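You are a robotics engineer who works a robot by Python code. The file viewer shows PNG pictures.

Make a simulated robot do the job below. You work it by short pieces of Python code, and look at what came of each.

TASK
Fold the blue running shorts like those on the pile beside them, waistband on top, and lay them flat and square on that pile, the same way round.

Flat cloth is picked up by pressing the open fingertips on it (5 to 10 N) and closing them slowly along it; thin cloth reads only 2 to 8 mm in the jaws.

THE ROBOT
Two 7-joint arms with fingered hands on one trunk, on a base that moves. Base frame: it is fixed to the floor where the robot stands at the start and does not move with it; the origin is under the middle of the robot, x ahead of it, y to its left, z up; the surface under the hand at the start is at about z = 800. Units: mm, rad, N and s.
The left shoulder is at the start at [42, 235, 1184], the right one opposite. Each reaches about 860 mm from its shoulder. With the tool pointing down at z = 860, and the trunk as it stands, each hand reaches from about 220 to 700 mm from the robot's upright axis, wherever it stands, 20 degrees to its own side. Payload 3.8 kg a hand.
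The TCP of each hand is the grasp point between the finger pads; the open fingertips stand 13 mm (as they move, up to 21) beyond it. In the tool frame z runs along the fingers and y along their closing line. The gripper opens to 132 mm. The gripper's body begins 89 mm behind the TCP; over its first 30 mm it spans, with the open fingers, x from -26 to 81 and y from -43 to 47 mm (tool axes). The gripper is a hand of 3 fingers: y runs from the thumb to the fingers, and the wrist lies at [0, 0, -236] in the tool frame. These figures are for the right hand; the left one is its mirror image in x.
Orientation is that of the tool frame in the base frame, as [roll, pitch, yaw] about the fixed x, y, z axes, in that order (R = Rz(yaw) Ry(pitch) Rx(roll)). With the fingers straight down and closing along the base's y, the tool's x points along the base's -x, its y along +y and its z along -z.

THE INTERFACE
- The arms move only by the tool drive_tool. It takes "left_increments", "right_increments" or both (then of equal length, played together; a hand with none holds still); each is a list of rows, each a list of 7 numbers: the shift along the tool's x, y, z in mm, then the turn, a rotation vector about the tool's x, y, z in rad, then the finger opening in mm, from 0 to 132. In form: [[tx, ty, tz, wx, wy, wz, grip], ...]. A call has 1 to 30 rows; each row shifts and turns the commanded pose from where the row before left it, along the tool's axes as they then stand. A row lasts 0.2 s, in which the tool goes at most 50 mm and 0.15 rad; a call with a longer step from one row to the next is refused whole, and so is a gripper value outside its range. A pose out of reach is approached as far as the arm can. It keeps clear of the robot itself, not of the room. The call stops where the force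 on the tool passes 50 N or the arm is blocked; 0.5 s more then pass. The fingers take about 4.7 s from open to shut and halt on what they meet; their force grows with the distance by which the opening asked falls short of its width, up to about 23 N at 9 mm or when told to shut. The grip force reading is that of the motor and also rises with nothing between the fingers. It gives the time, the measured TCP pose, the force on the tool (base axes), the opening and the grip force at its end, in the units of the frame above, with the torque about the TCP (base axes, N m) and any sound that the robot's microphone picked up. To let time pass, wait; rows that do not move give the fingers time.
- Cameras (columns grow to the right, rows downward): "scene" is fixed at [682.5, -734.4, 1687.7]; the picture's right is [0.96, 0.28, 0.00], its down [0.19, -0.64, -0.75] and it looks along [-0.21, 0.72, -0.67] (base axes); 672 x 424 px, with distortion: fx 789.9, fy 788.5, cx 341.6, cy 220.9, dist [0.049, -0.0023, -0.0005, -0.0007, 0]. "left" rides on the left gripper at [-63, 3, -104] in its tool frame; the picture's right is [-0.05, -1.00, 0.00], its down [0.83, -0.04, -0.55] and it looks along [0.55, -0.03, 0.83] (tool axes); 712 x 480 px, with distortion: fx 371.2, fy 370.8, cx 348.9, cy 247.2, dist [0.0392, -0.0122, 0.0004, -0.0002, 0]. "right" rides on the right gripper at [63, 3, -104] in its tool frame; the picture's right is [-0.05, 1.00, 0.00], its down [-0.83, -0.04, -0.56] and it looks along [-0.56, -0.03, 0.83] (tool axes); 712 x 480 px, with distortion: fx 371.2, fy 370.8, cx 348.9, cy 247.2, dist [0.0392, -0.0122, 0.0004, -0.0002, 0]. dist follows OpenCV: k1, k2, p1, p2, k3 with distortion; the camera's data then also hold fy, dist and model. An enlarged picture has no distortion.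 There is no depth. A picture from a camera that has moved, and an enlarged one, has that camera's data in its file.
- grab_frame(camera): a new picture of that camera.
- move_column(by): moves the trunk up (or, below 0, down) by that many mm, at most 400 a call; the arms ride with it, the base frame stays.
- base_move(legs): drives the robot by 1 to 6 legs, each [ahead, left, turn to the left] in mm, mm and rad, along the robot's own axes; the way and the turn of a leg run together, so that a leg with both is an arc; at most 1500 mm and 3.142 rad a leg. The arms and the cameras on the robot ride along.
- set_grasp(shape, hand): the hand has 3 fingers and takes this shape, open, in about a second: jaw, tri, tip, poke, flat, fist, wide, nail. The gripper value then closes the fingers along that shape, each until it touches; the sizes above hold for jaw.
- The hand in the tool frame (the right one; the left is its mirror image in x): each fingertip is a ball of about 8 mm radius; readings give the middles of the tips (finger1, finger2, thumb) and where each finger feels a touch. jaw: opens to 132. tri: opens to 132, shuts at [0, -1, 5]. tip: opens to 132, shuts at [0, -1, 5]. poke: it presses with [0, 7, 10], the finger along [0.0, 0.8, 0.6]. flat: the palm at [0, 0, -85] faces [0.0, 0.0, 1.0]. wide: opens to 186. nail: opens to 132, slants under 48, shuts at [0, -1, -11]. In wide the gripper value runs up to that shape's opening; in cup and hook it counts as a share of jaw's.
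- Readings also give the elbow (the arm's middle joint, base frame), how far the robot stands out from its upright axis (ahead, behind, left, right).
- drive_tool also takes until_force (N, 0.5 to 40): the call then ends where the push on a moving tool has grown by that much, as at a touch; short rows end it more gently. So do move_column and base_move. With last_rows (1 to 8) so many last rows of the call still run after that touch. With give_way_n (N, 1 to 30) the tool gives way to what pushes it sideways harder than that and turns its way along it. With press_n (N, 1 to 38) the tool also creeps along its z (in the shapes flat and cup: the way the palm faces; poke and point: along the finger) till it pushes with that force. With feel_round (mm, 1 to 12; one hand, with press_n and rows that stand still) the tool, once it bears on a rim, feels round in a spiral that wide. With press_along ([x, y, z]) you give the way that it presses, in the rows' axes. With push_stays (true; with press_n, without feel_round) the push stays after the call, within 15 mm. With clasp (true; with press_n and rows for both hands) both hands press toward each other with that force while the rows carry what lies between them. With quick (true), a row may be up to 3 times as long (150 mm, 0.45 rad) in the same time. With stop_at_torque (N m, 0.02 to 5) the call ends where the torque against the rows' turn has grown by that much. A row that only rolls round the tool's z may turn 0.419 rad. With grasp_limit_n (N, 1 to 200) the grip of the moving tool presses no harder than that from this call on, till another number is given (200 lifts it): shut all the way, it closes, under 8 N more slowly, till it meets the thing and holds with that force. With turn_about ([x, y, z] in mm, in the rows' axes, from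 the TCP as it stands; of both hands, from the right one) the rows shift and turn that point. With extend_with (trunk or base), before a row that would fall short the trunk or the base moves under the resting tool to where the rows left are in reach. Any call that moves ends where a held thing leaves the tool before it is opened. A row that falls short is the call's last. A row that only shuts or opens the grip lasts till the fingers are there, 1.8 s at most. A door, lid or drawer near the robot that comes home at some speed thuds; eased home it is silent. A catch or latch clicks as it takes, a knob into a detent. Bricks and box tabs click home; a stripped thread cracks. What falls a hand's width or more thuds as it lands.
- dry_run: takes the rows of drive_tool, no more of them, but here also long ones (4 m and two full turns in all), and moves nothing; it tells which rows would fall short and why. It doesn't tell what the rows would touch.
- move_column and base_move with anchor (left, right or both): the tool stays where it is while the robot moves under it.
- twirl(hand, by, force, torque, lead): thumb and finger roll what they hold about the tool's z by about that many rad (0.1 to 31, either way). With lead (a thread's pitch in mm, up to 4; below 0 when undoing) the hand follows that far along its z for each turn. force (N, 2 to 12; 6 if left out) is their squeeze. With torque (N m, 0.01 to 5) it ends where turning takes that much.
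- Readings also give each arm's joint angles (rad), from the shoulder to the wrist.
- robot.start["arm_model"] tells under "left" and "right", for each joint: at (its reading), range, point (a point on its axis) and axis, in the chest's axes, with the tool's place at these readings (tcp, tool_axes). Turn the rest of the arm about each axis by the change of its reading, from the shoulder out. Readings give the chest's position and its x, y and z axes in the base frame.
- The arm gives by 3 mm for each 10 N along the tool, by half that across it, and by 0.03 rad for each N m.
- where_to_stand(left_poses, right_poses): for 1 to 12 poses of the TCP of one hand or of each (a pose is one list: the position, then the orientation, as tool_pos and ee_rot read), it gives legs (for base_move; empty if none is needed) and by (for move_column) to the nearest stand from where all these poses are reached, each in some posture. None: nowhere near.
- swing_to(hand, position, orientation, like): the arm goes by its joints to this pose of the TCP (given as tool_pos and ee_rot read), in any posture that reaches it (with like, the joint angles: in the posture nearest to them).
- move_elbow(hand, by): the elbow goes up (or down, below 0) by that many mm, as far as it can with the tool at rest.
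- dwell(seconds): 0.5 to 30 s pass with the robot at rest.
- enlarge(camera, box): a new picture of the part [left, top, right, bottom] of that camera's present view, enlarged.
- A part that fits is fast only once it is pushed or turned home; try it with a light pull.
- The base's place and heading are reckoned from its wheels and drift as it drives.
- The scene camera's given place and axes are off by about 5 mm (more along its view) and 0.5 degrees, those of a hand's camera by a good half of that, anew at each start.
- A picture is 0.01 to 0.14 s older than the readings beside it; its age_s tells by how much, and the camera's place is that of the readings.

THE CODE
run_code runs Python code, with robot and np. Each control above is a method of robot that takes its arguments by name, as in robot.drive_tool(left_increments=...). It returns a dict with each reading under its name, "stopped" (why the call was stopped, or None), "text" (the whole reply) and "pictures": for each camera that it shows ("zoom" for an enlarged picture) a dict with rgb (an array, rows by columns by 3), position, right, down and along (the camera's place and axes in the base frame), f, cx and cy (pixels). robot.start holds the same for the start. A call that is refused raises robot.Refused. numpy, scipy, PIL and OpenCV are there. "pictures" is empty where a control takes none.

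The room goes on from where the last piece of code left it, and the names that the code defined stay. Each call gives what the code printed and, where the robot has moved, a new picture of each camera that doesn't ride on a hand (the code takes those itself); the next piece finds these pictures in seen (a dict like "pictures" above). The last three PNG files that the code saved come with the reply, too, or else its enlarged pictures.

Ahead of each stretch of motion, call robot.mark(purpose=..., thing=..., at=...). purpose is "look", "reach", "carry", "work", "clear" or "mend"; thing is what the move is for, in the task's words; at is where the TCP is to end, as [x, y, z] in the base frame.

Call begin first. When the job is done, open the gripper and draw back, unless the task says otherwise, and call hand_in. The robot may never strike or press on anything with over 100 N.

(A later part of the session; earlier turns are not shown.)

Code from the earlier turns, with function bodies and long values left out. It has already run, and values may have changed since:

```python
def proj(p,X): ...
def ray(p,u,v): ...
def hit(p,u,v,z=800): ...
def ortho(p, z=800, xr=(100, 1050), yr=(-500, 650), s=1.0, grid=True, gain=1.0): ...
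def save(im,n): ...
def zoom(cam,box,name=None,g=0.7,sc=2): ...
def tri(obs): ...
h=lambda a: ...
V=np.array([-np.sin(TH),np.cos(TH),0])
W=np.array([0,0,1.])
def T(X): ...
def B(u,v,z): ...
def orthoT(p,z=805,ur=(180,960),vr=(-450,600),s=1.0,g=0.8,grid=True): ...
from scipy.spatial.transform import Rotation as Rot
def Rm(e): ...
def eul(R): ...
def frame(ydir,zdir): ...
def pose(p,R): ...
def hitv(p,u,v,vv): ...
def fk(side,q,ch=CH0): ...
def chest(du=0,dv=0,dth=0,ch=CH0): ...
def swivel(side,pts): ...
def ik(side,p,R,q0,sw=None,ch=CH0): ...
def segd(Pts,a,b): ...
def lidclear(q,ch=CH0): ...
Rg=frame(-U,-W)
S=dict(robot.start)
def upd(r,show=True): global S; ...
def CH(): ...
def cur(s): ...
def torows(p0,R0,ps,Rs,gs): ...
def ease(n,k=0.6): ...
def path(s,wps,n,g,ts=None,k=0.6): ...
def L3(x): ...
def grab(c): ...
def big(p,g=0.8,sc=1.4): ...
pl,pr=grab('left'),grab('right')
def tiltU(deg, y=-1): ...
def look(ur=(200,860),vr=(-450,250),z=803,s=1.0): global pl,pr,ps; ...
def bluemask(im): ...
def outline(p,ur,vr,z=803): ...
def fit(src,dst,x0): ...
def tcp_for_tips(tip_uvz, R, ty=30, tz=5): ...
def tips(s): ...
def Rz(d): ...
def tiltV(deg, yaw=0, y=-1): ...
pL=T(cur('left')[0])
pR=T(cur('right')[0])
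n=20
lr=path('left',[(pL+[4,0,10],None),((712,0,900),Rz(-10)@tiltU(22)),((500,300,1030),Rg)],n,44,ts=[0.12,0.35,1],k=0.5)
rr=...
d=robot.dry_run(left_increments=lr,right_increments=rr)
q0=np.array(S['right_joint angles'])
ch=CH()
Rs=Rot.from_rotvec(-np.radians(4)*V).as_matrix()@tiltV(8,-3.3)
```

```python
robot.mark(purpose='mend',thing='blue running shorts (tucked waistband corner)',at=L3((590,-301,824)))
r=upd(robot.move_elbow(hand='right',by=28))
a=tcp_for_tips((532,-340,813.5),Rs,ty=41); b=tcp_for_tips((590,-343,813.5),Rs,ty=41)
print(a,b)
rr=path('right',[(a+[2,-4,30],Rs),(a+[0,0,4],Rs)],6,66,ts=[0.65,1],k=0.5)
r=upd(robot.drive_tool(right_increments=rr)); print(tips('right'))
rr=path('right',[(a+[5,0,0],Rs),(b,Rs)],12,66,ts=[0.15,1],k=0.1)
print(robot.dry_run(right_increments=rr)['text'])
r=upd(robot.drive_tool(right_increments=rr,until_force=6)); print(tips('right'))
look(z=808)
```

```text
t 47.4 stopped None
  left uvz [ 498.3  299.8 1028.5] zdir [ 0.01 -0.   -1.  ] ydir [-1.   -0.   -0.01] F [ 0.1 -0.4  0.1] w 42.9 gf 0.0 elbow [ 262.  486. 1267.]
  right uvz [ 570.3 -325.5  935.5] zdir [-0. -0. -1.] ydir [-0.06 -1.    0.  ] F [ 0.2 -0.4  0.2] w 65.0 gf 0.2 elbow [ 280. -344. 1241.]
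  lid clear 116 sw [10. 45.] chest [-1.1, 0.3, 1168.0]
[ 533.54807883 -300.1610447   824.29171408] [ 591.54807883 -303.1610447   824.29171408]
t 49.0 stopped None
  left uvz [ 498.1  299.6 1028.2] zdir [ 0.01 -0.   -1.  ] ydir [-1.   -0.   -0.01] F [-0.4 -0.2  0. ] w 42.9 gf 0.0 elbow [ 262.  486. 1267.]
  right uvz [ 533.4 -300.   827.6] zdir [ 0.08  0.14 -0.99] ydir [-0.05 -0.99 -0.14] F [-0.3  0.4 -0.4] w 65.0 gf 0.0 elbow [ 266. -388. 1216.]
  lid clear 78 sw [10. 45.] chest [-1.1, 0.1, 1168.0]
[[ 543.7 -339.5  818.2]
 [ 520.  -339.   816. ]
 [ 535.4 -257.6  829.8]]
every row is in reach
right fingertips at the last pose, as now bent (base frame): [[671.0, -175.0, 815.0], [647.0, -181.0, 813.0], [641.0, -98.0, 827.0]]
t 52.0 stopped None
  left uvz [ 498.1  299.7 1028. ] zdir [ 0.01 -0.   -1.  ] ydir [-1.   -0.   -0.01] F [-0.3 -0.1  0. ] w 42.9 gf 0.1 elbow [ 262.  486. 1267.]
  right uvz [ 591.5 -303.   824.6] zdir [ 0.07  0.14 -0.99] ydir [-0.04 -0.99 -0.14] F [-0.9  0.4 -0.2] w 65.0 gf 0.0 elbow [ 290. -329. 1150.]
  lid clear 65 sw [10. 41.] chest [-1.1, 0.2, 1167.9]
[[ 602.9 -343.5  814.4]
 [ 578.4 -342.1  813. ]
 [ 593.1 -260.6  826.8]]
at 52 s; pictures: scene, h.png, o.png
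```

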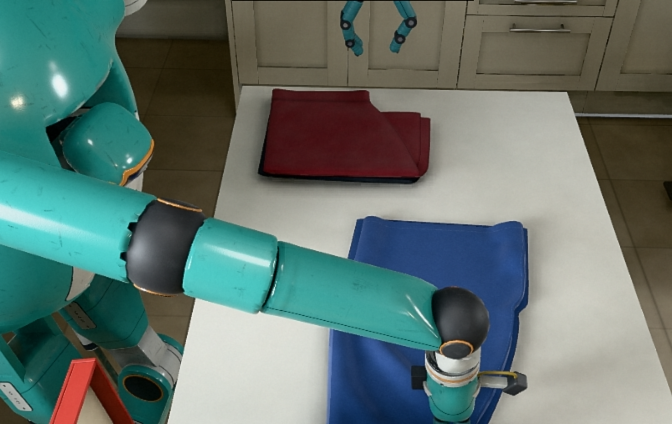

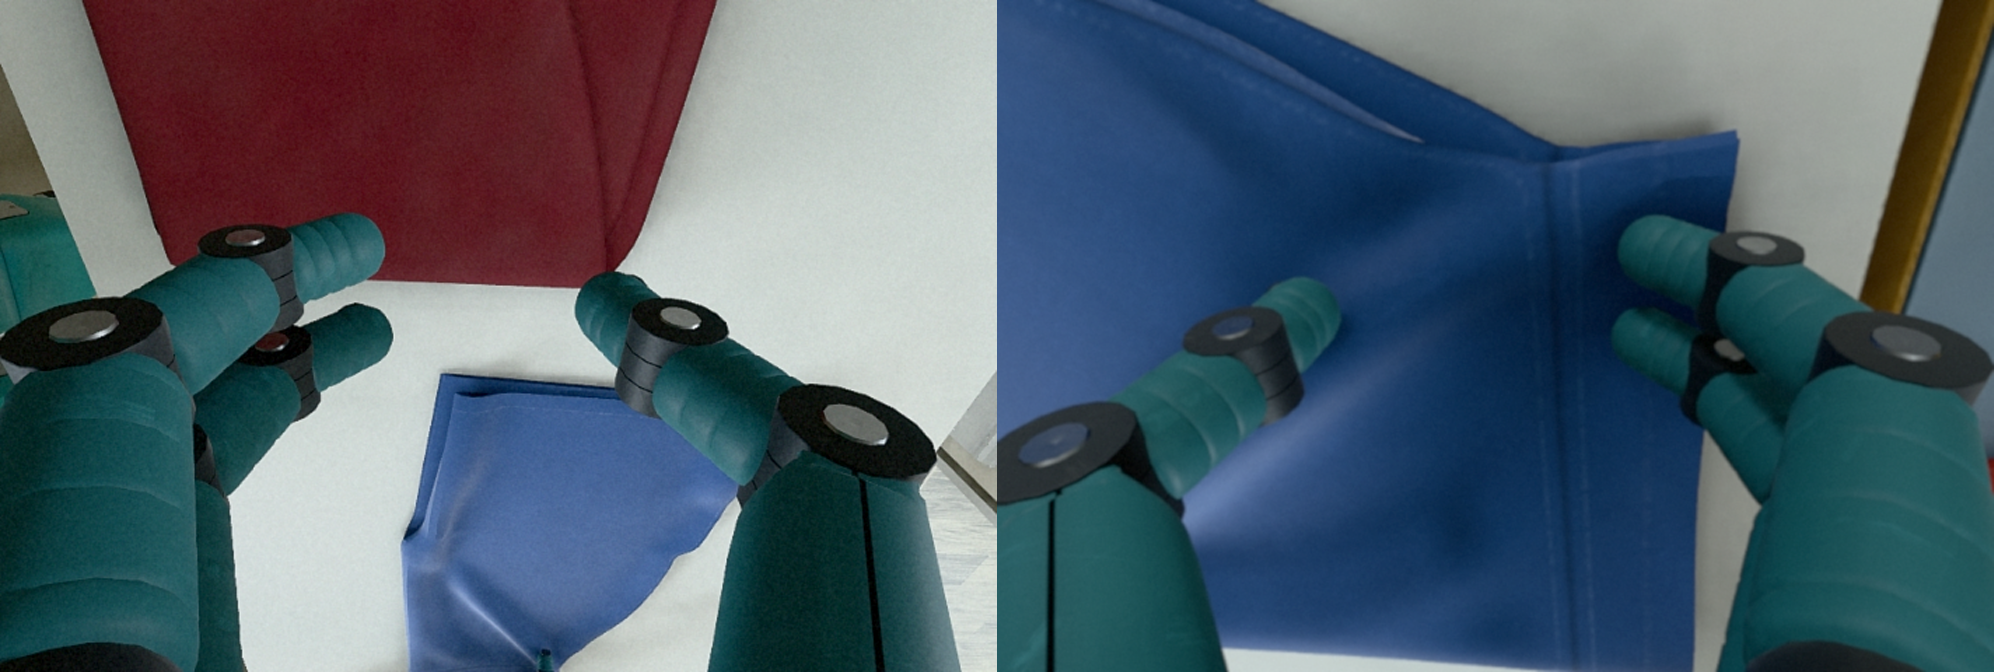

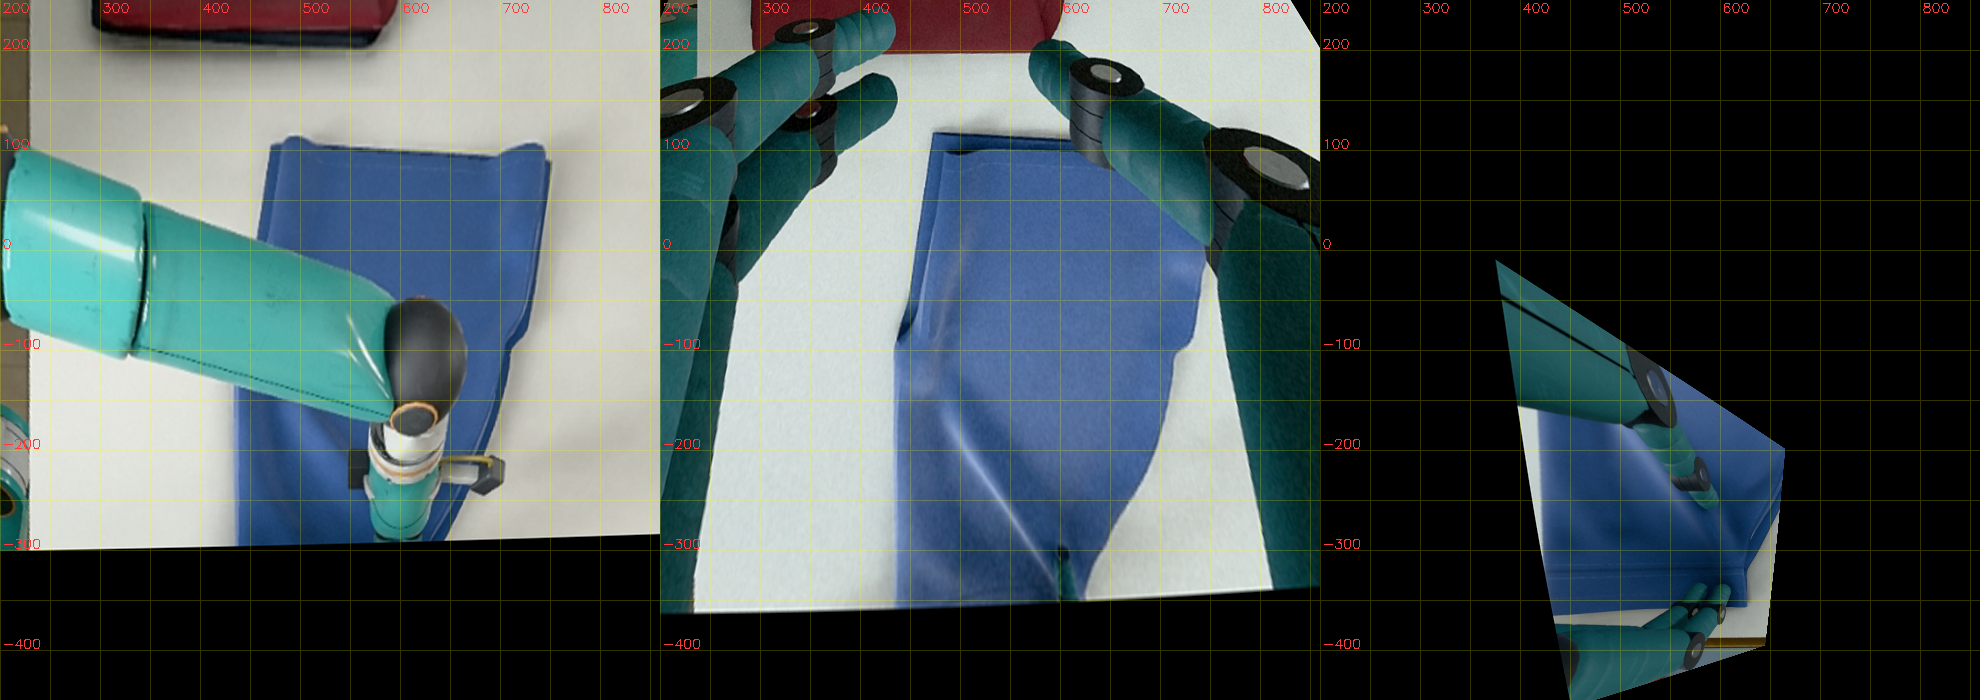

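```python
robot.mark(purpose='reach',thing='blue running shorts (waistband)',at=L3((530,-307,818)))
R2=tiltV(-1,-1.5)
pR=T(cur('right')[0])
rr=path('right',[(pR+[-3,0,22],None),((545,-306,856),R2),((530,-307,842),R2)],7,80,ts=[0.28,0.72,1],k=0.4)
r=upd(robot.drive_tool(right_increments=rr)); print(tips('right'))
look(z=808)
save(orthoT(pr,z=806,ur=(390,650),vr=(-420,-200),s=4,g=0.55),'z3.png')
```

```text
t 53.8 stopped None
  left uvz [ 498.1  299.6 1028.1] zdir [ 0.01 -0.   -1.  ] ydir [-1.   -0.   -0.01] F [-0.3 -0.3  0. ] w 42.9 gf 0.0 elbow [ 262.  486. 1267.]
  right uvz [ 529.7 -306.9  842.1] zdir [ 0.01 -0.02 -1.  ] ydir [-0.03 -1.    0.02] F [-0.1  0.1  0.3] w 79.3 gf 0.1 elbow [ 276. -360. 1230.]
  lid clear 100 sw [11. 50.] chest [-1.3, 0.1, 1168.2]
[[ 539.9 -356.3  837.7]
 [ 516.7 -354.6  837.3]
 [ 530.9 -258.9  837.2]]
at 54 s; pictures: scene, h.png, o.png, z3.png
```

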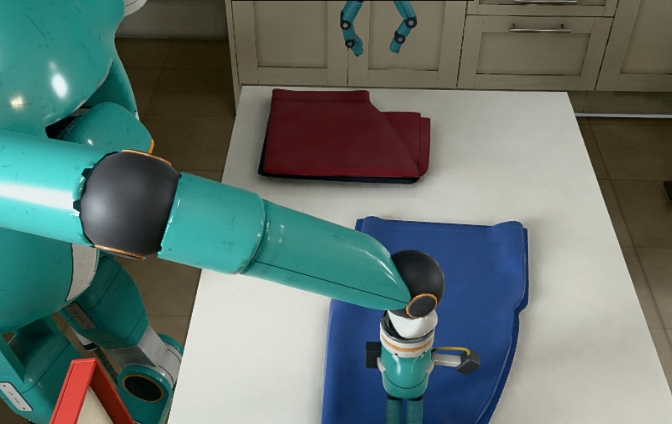

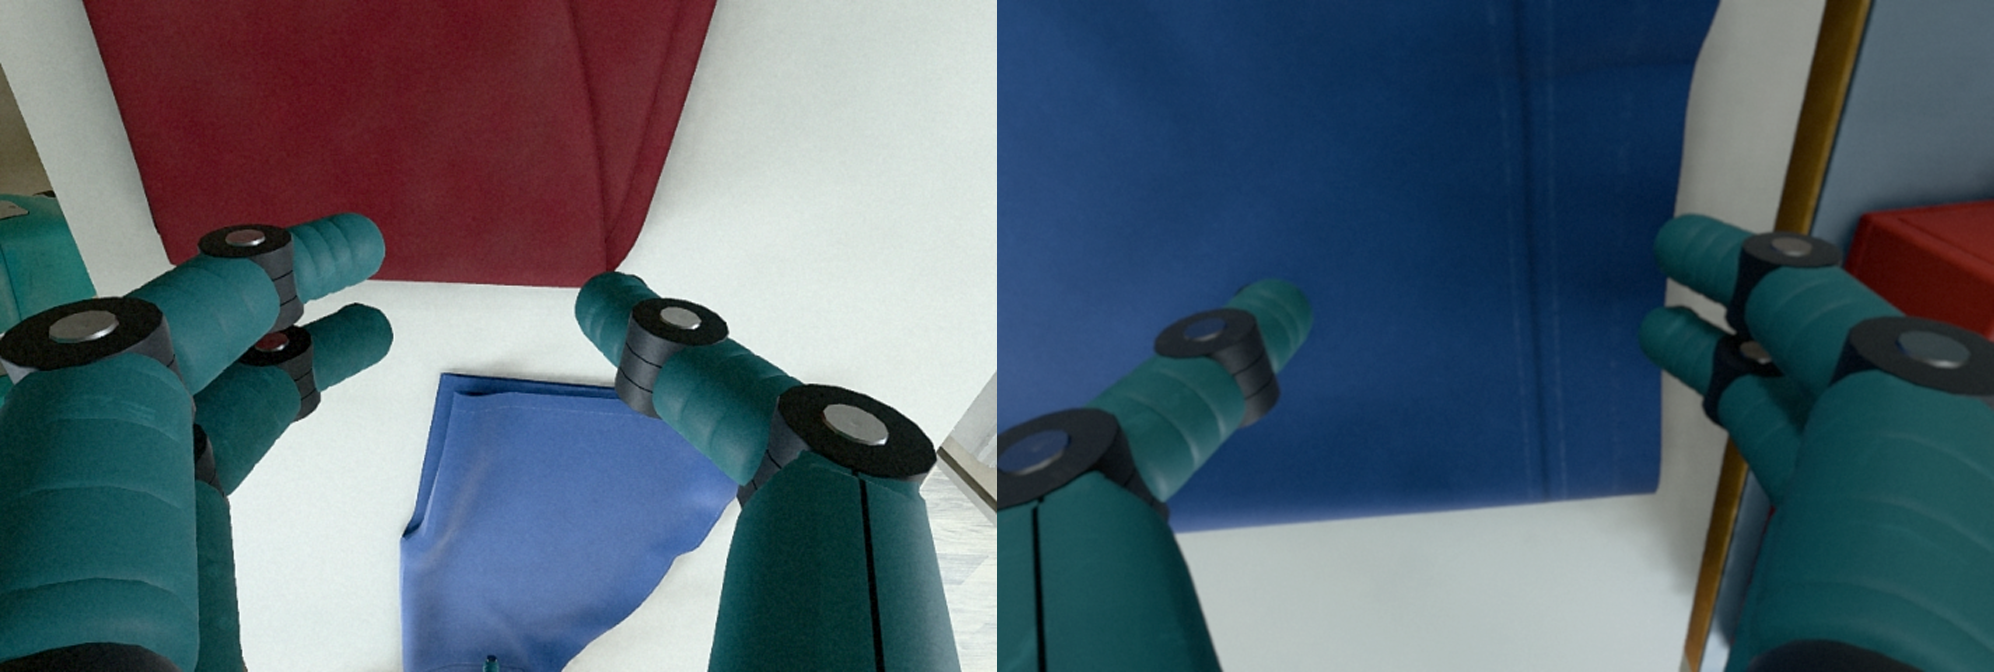

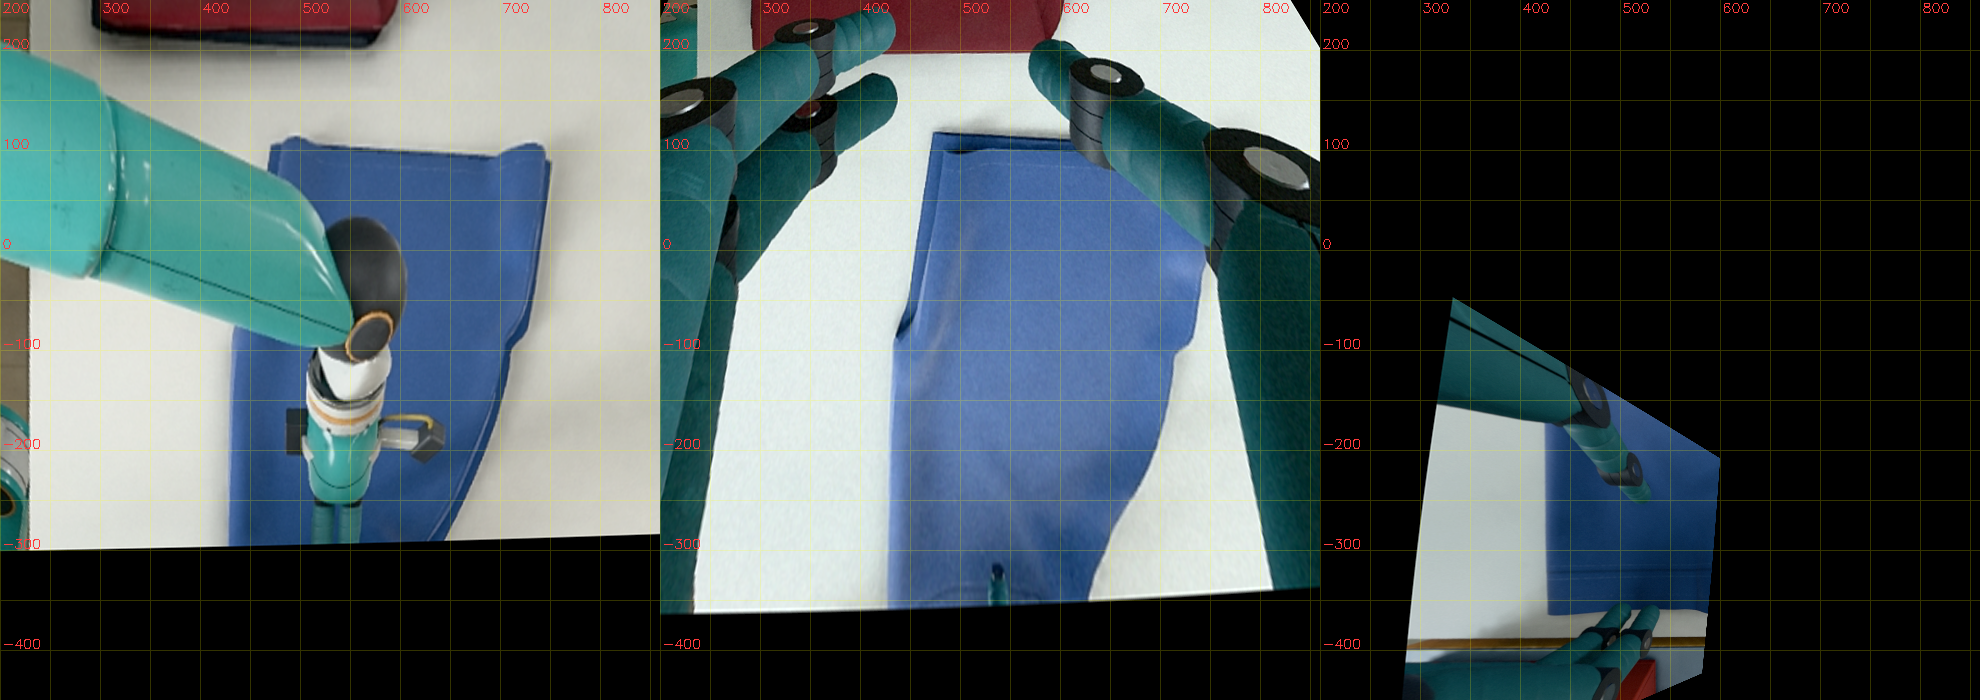

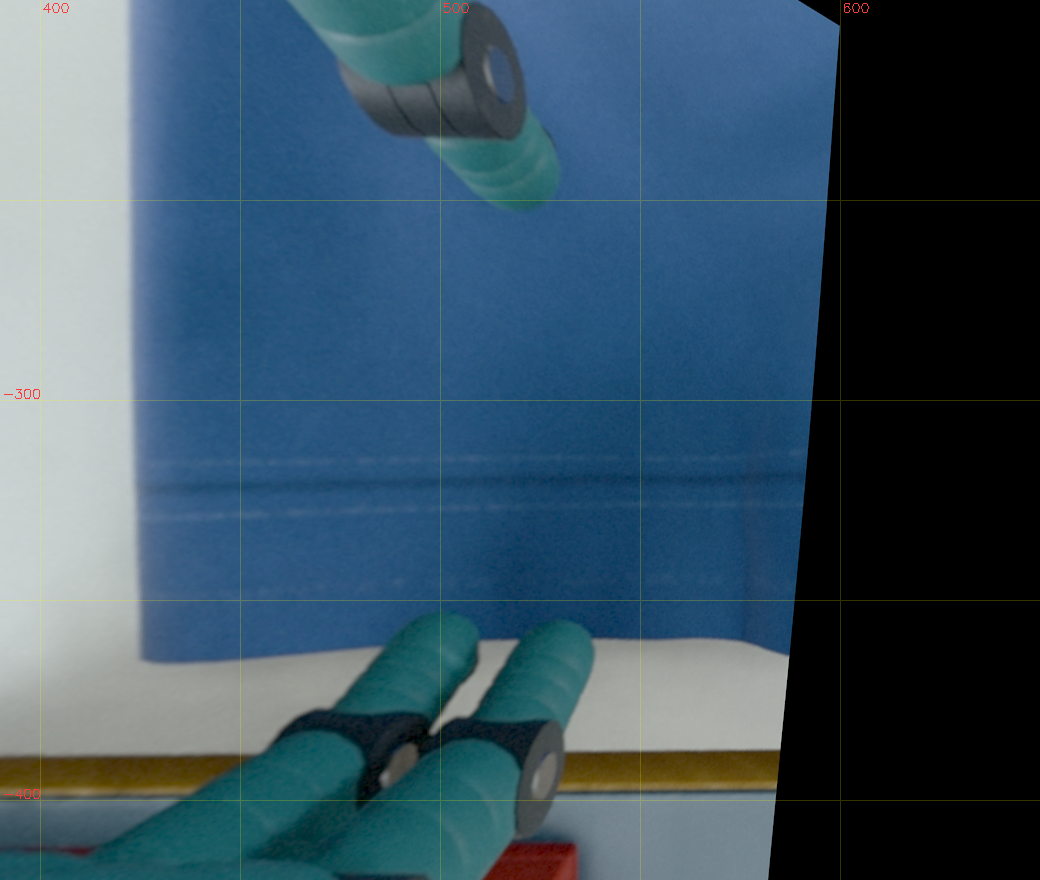

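```python
rr=path('right',[((531,-303,821),R2)],3,80,k=0.4)
r=upd(robot.drive_tool(right_increments=rr),False)
robot.mark(purpose='work',thing='blue running shorts (pinch the waistband)',at=L3((531,-303,814)))
gs=[80]*7+list(np.linspace(76,0,19))+[0,0]
z=[[0,0,0,0,0,0,float(g)] for g in gs]
r=upd(robot.drive_tool(right_increments=z,press_n=8)); print(r['right_fingertips'])
look(z=808)
```

```text
t 63.8 stopped None
  left uvz [ 497.7  299.9 1028.2] zdir [ 0.01 -0.   -1.  ] ydir [-1.   -0.   -0.01] F [-0.1 -0.3 -0.1] w 42.9 gf 0.0 elbow [ 262.  486. 1267.]
  right uvz [ 532.3 -302.9  811.6] zdir [ 0.   -0.02 -1.  ] ydir [-0.02 -1.    0.02] F [-0.8 -0.6  8.8] w 15.9 gf 22.5 elbow [ 283. -352. 1203.]
  lid clear 84 sw [10. 49.] chest [-2.4, 0.0, 1168.6]
[[11.9, 12.4, 2.6], [-11.9, 11.7, 3.2], [-0.2, -11.0, 1.8]]
at 64 s; pictures: scene, h.png, o.png
```

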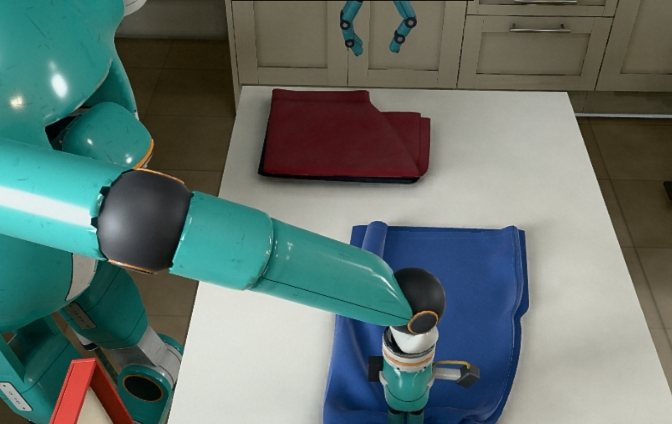

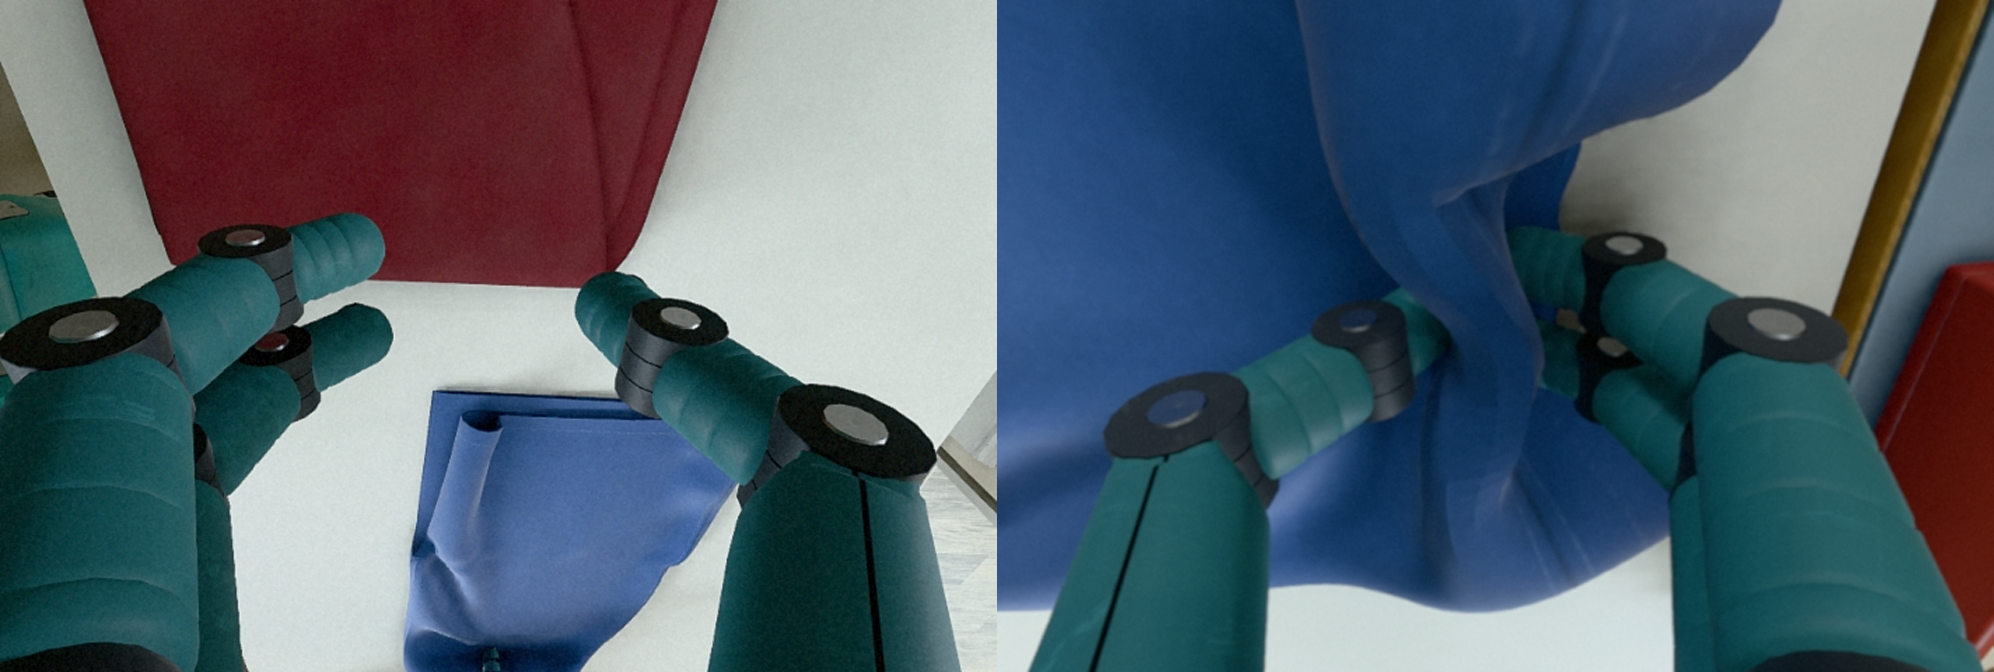

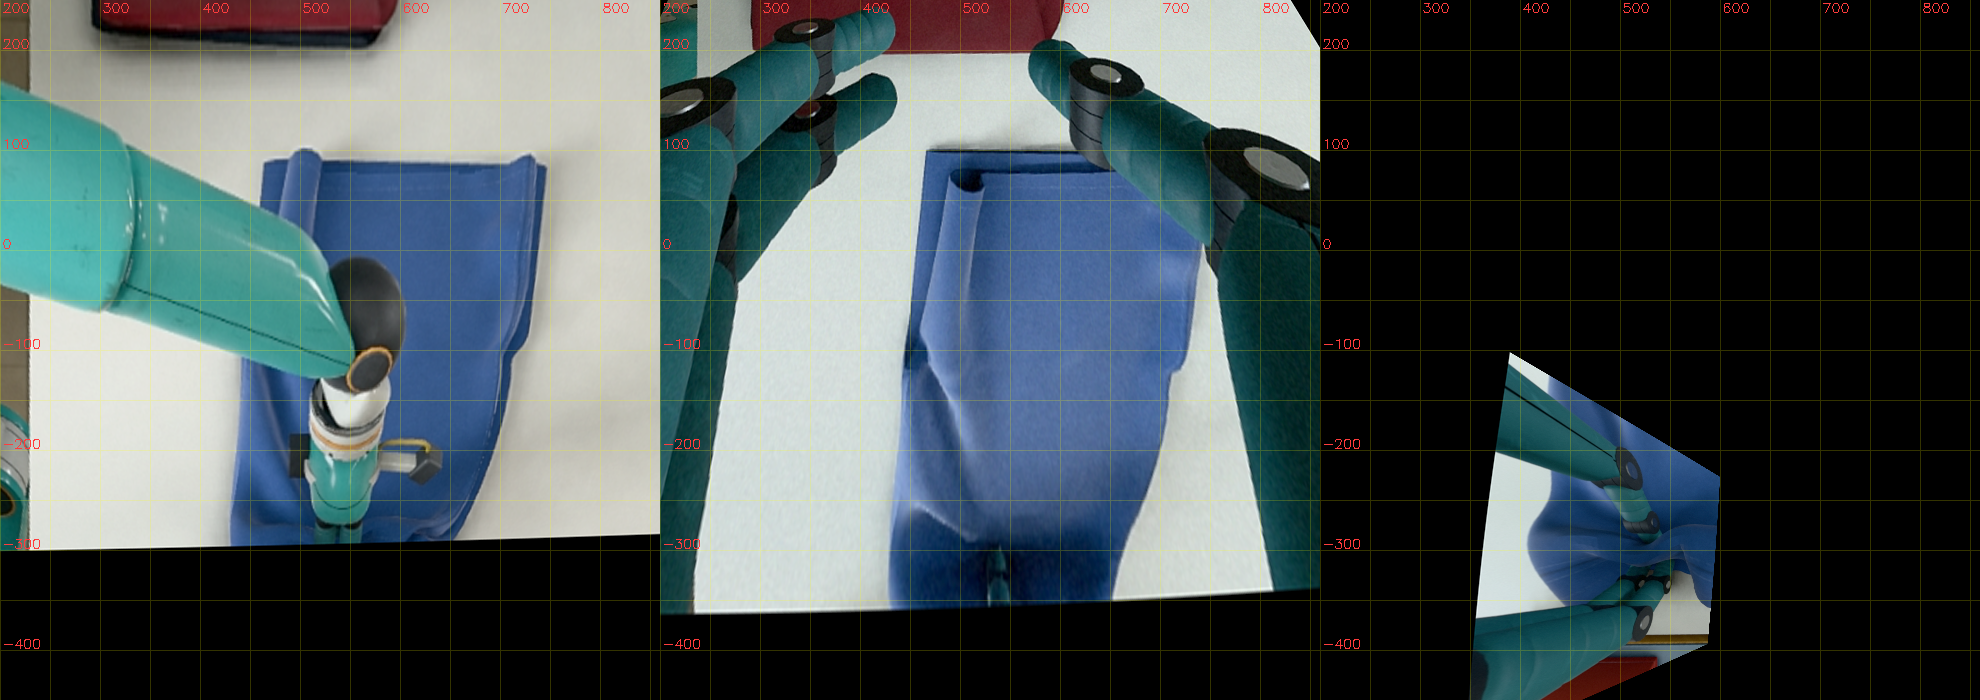

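```python
Za=zoom('scene',[310,200,550,350],'z1.png',g=0.6)
Zd=zoom('left',[260,260,480,480],'z2.png',g=0.8)
```

```text
at 64 s; pictures: z1.png, z2.png
```

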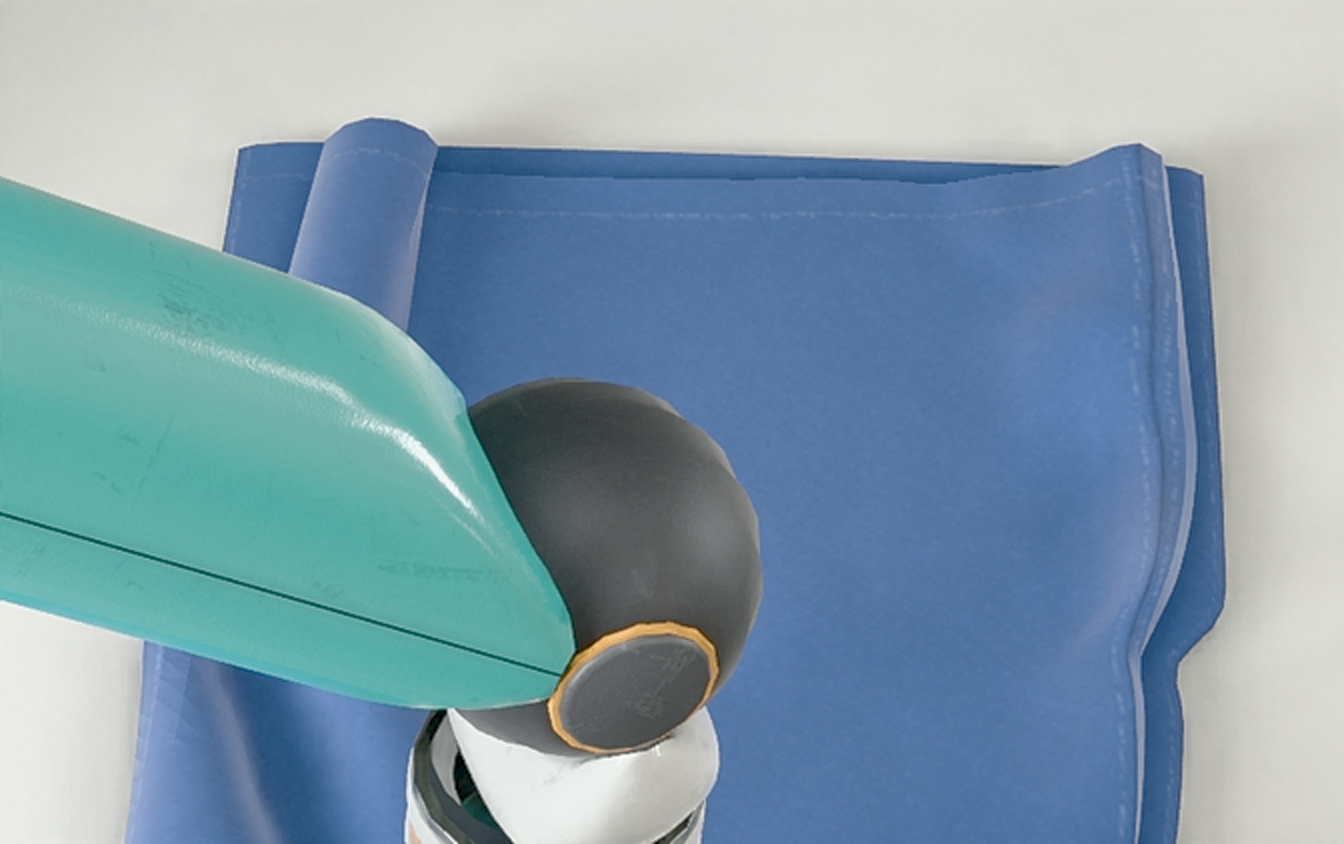

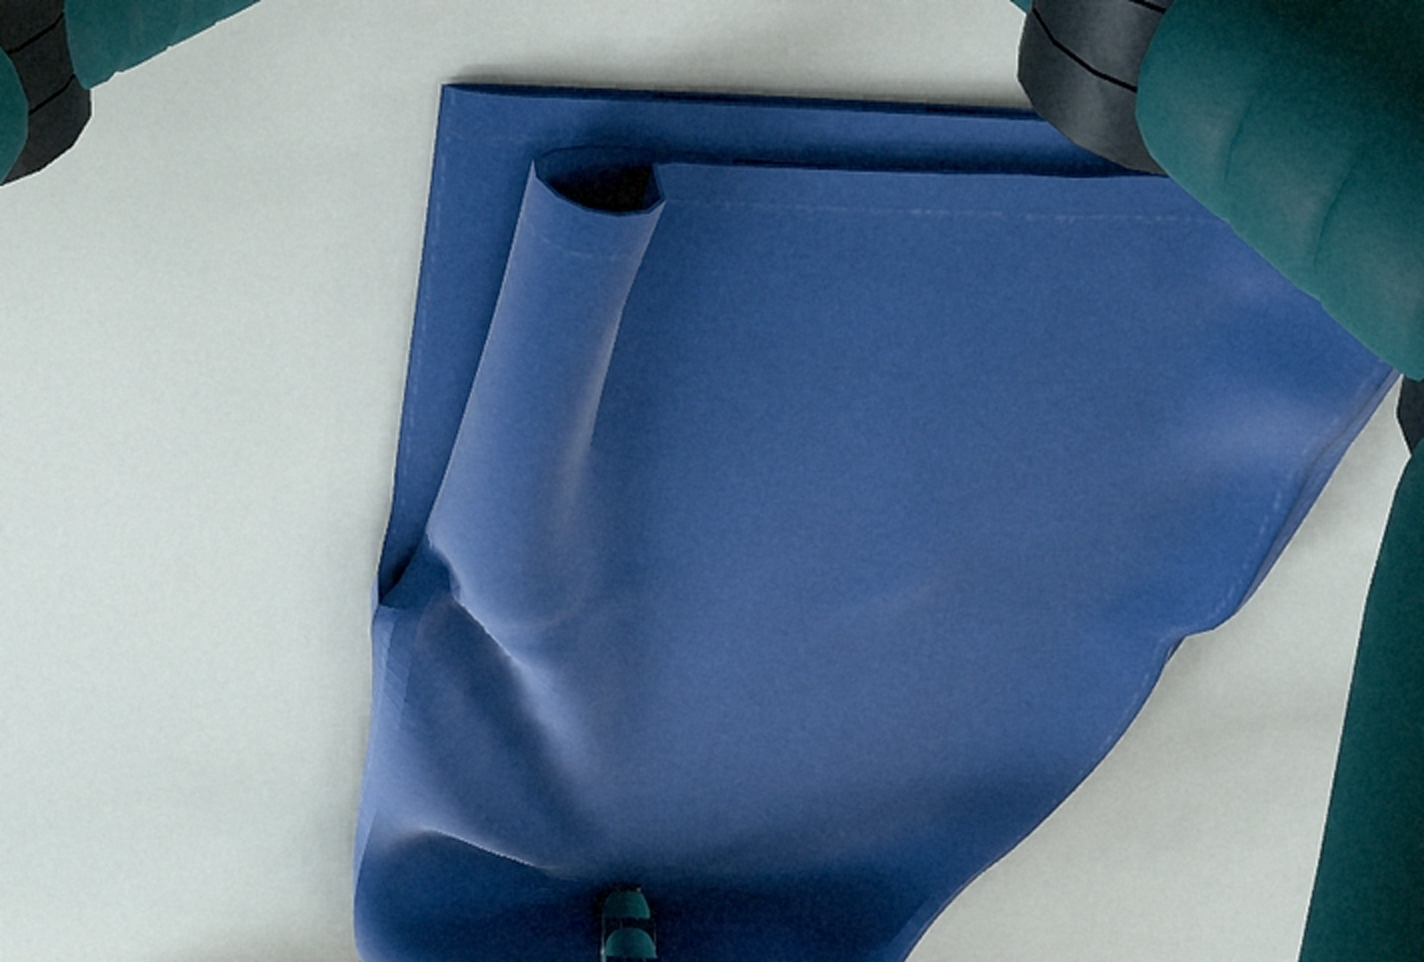

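```python
robot.mark(purpose='work',thing='blue running shorts (fold the waistband over the legs)',at=L3((536,-130,982)))
rr=path('right',[((532,-283,868),None),((533,-228,938),None),((536,-130,982),tiltV(0,-1.5))],14,0,k=0.6)
r=upd(robot.drive_tool(right_increments=rr)); print(r['right_fingertips'])
look(z=808)
Za=zoom('scene',[290,170,570,424],'z1.png',g=0.6)
```

```text
t 67.1 stopped None
  left uvz [ 498.3  299.9 1028.2] zdir [ 0.01 -0.   -1.  ] ydir [-1.   -0.   -0.01] F [-0.2 -0.   0.1] w 42.9 gf 0.2 elbow [ 262.  486. 1267.]
  right uvz [ 535.7 -130.2  978.1] zdir [ 0.  0. -1.] ydir [-0.03 -1.   -0.  ] F [ 0.  -0.2 -1. ] w 12.5 gf 22.9 elbow [ 283. -266. 1298.]
  lid clear 183 sw [10. 48.] chest [-1.4, 0.0, 1168.2]
[[11.7, 10.2, 4.5], [-12.2, 11.5, 3.1], [-0.2, -11.0, 1.8]]
at 68 s; pictures: scene, h.png, o.png, z1.png
```

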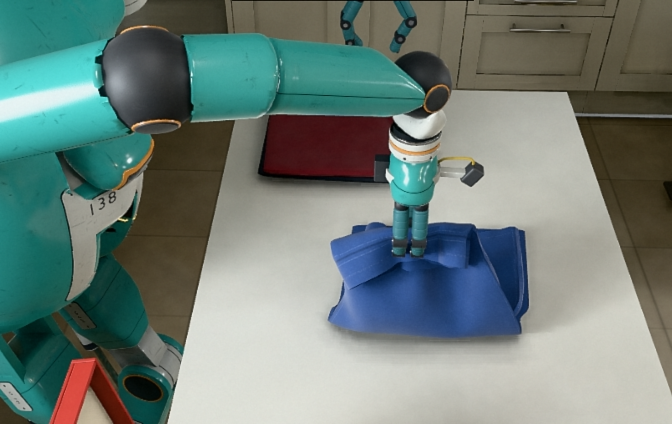

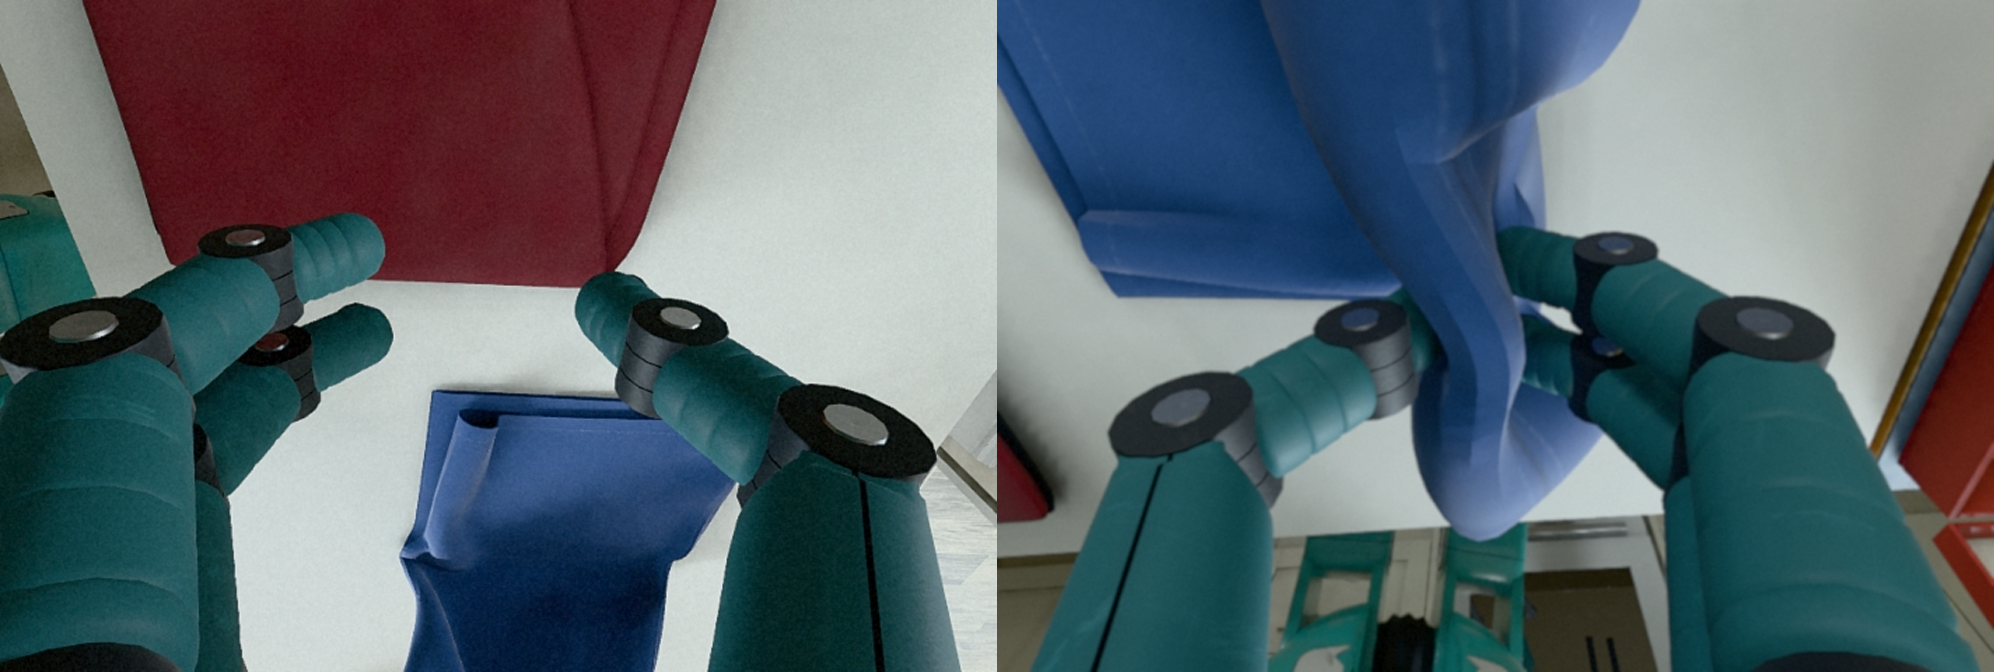

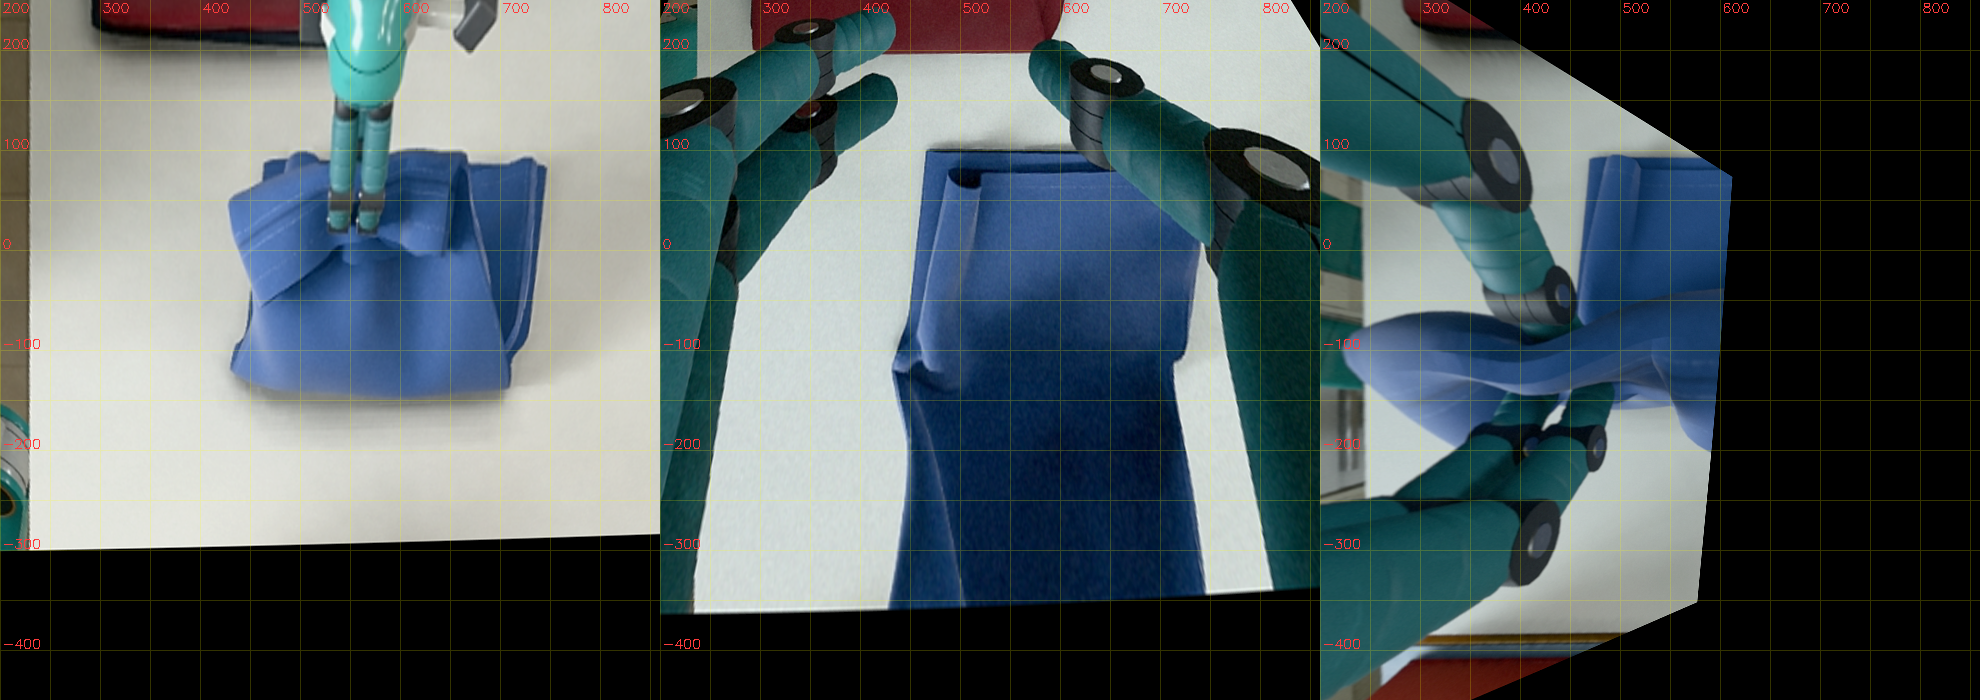

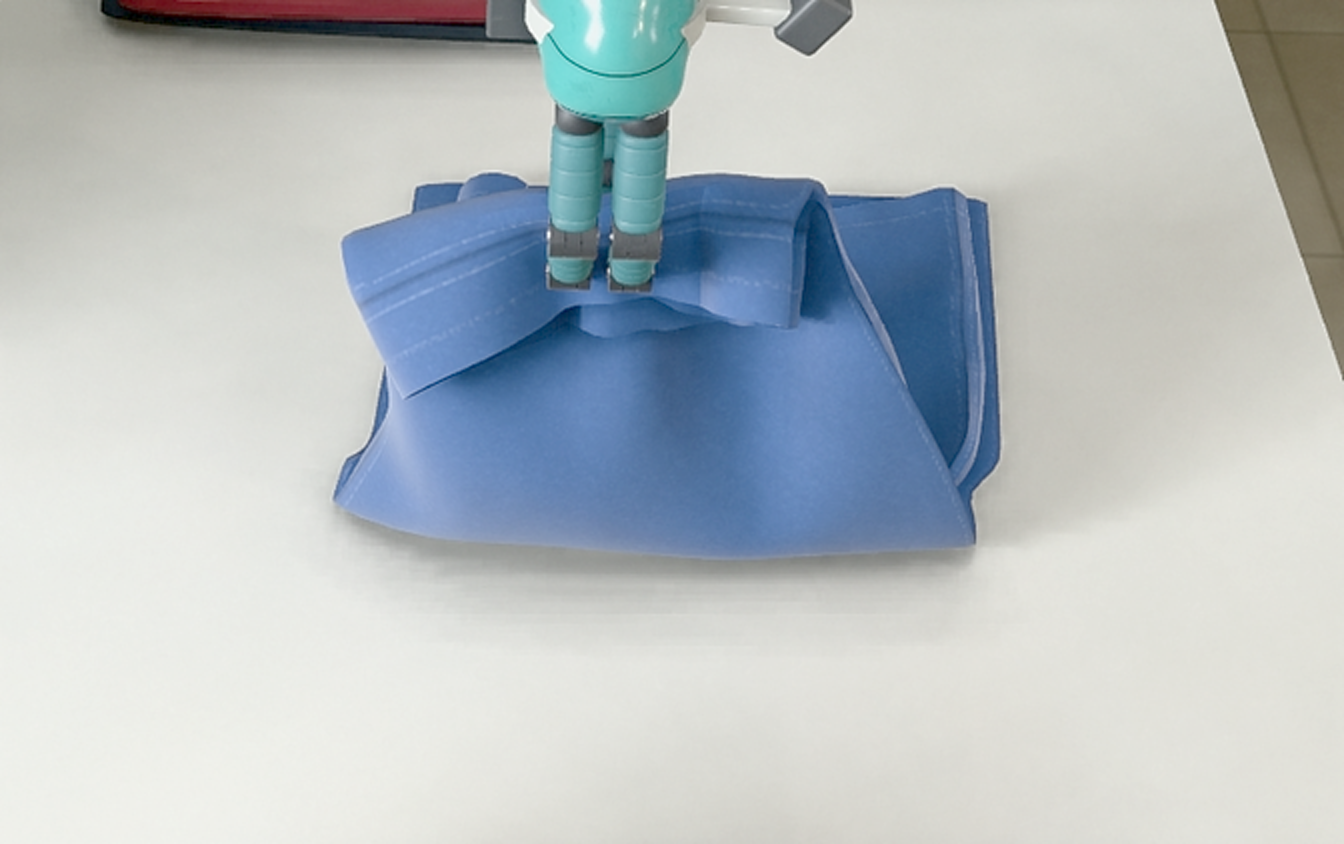

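```python
robot.mark(purpose='mend',thing='blue running shorts (ruck on the upper leg)',at=L3((500,25,828)))
RL=tiltU(12)
a=tcp_for_tips((532,22,817),RL); b=tcp_for_tips((470,24,817),RL)
lr=path('left',[(a+[4,25,70],RL),(a+[4,0,10],RL)],11,44,ts=[0.7,1],k=0.7)
print(robot.dry_run(left_increments=lr)['text'])
r=upd(robot.drive_tool(left_increments=lr),False)
lr=path('left',[(a+[-4,0,0],RL),(b,RL)],11,44,ts=[0.2,1],k=0.1)
r=upd(robot.drive_tool(left_increments=lr,until_force=6)); print(tips('left'))
look(z=808)
```

```text
Traceback (most recent call last):
  File "code31", line 5, in <module>
    lr=path('left',[(a+[4,25,70],RL),(a+[4,0,10],RL)],11,44,ts=[0.7,1],k=0.7)
  File "code8", line 38, in path
    assert m[0]<=50 and m[1]<=0.15,m
           ^^^^^^^^^^^^^^^^^^^^^^^
AssertionError: (np.float64(53.24278838349335), np.float64(0.03696885887770256))
at 68 s; pictures: none, as the robot has not moved
```

```python
lr=path('left',[(a+[4,25,70],RL),(a+[4,0,10],RL)],13,44,ts=[0.7,1],k=0.7)
d=robot.dry_run(left_increments=lr);print(d['text'])
if 'every row' in d['text']:
    r=upd(robot.drive_tool(left_increments=lr),False)
    lr=path('left',[(a+[-4,0,0],RL),(b,RL)],11,44,ts=[0.2,1],k=0.1)
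    r=upd(robot.drive_tool(left_increments=lr,until_force=6)); print(tips('left'))
    look(z=808)
```

```text
every row is in reach
left fingertips at the last pose, as now bent (base frame): [[509.0, 172.0, 825.0], [515.0, 149.0, 825.0], [569.0, 176.0, 840.0]]
t 74.5 stopped None
  left uvz [499.1  23.5 828. ] zdir [ 0.21 -0.   -0.98] ydir [-0.98 -0.01 -0.21] F [ 0.5 -0.3  0.4] w 42.9 gf 0.1 elbow [ 412.  308. 1148.]
  right uvz [ 535.6 -130.6  977.5] zdir [-0. -0. -1.] ydir [-0.03 -1.    0.  ] F [-0.3 -0.  -1.1] w 12.5 gf 23.1 elbow [ 284. -267. 1298.]
  lid clear 182 sw [ 9. 48.] chest [-1.0, 0.0, 1167.8]
[[470.2  35.  817.4]
 [471.9  11.2 817.2]
 [530.2  24.2 831.3]]
at 74 s; pictures: scene, h.png, o.png
```

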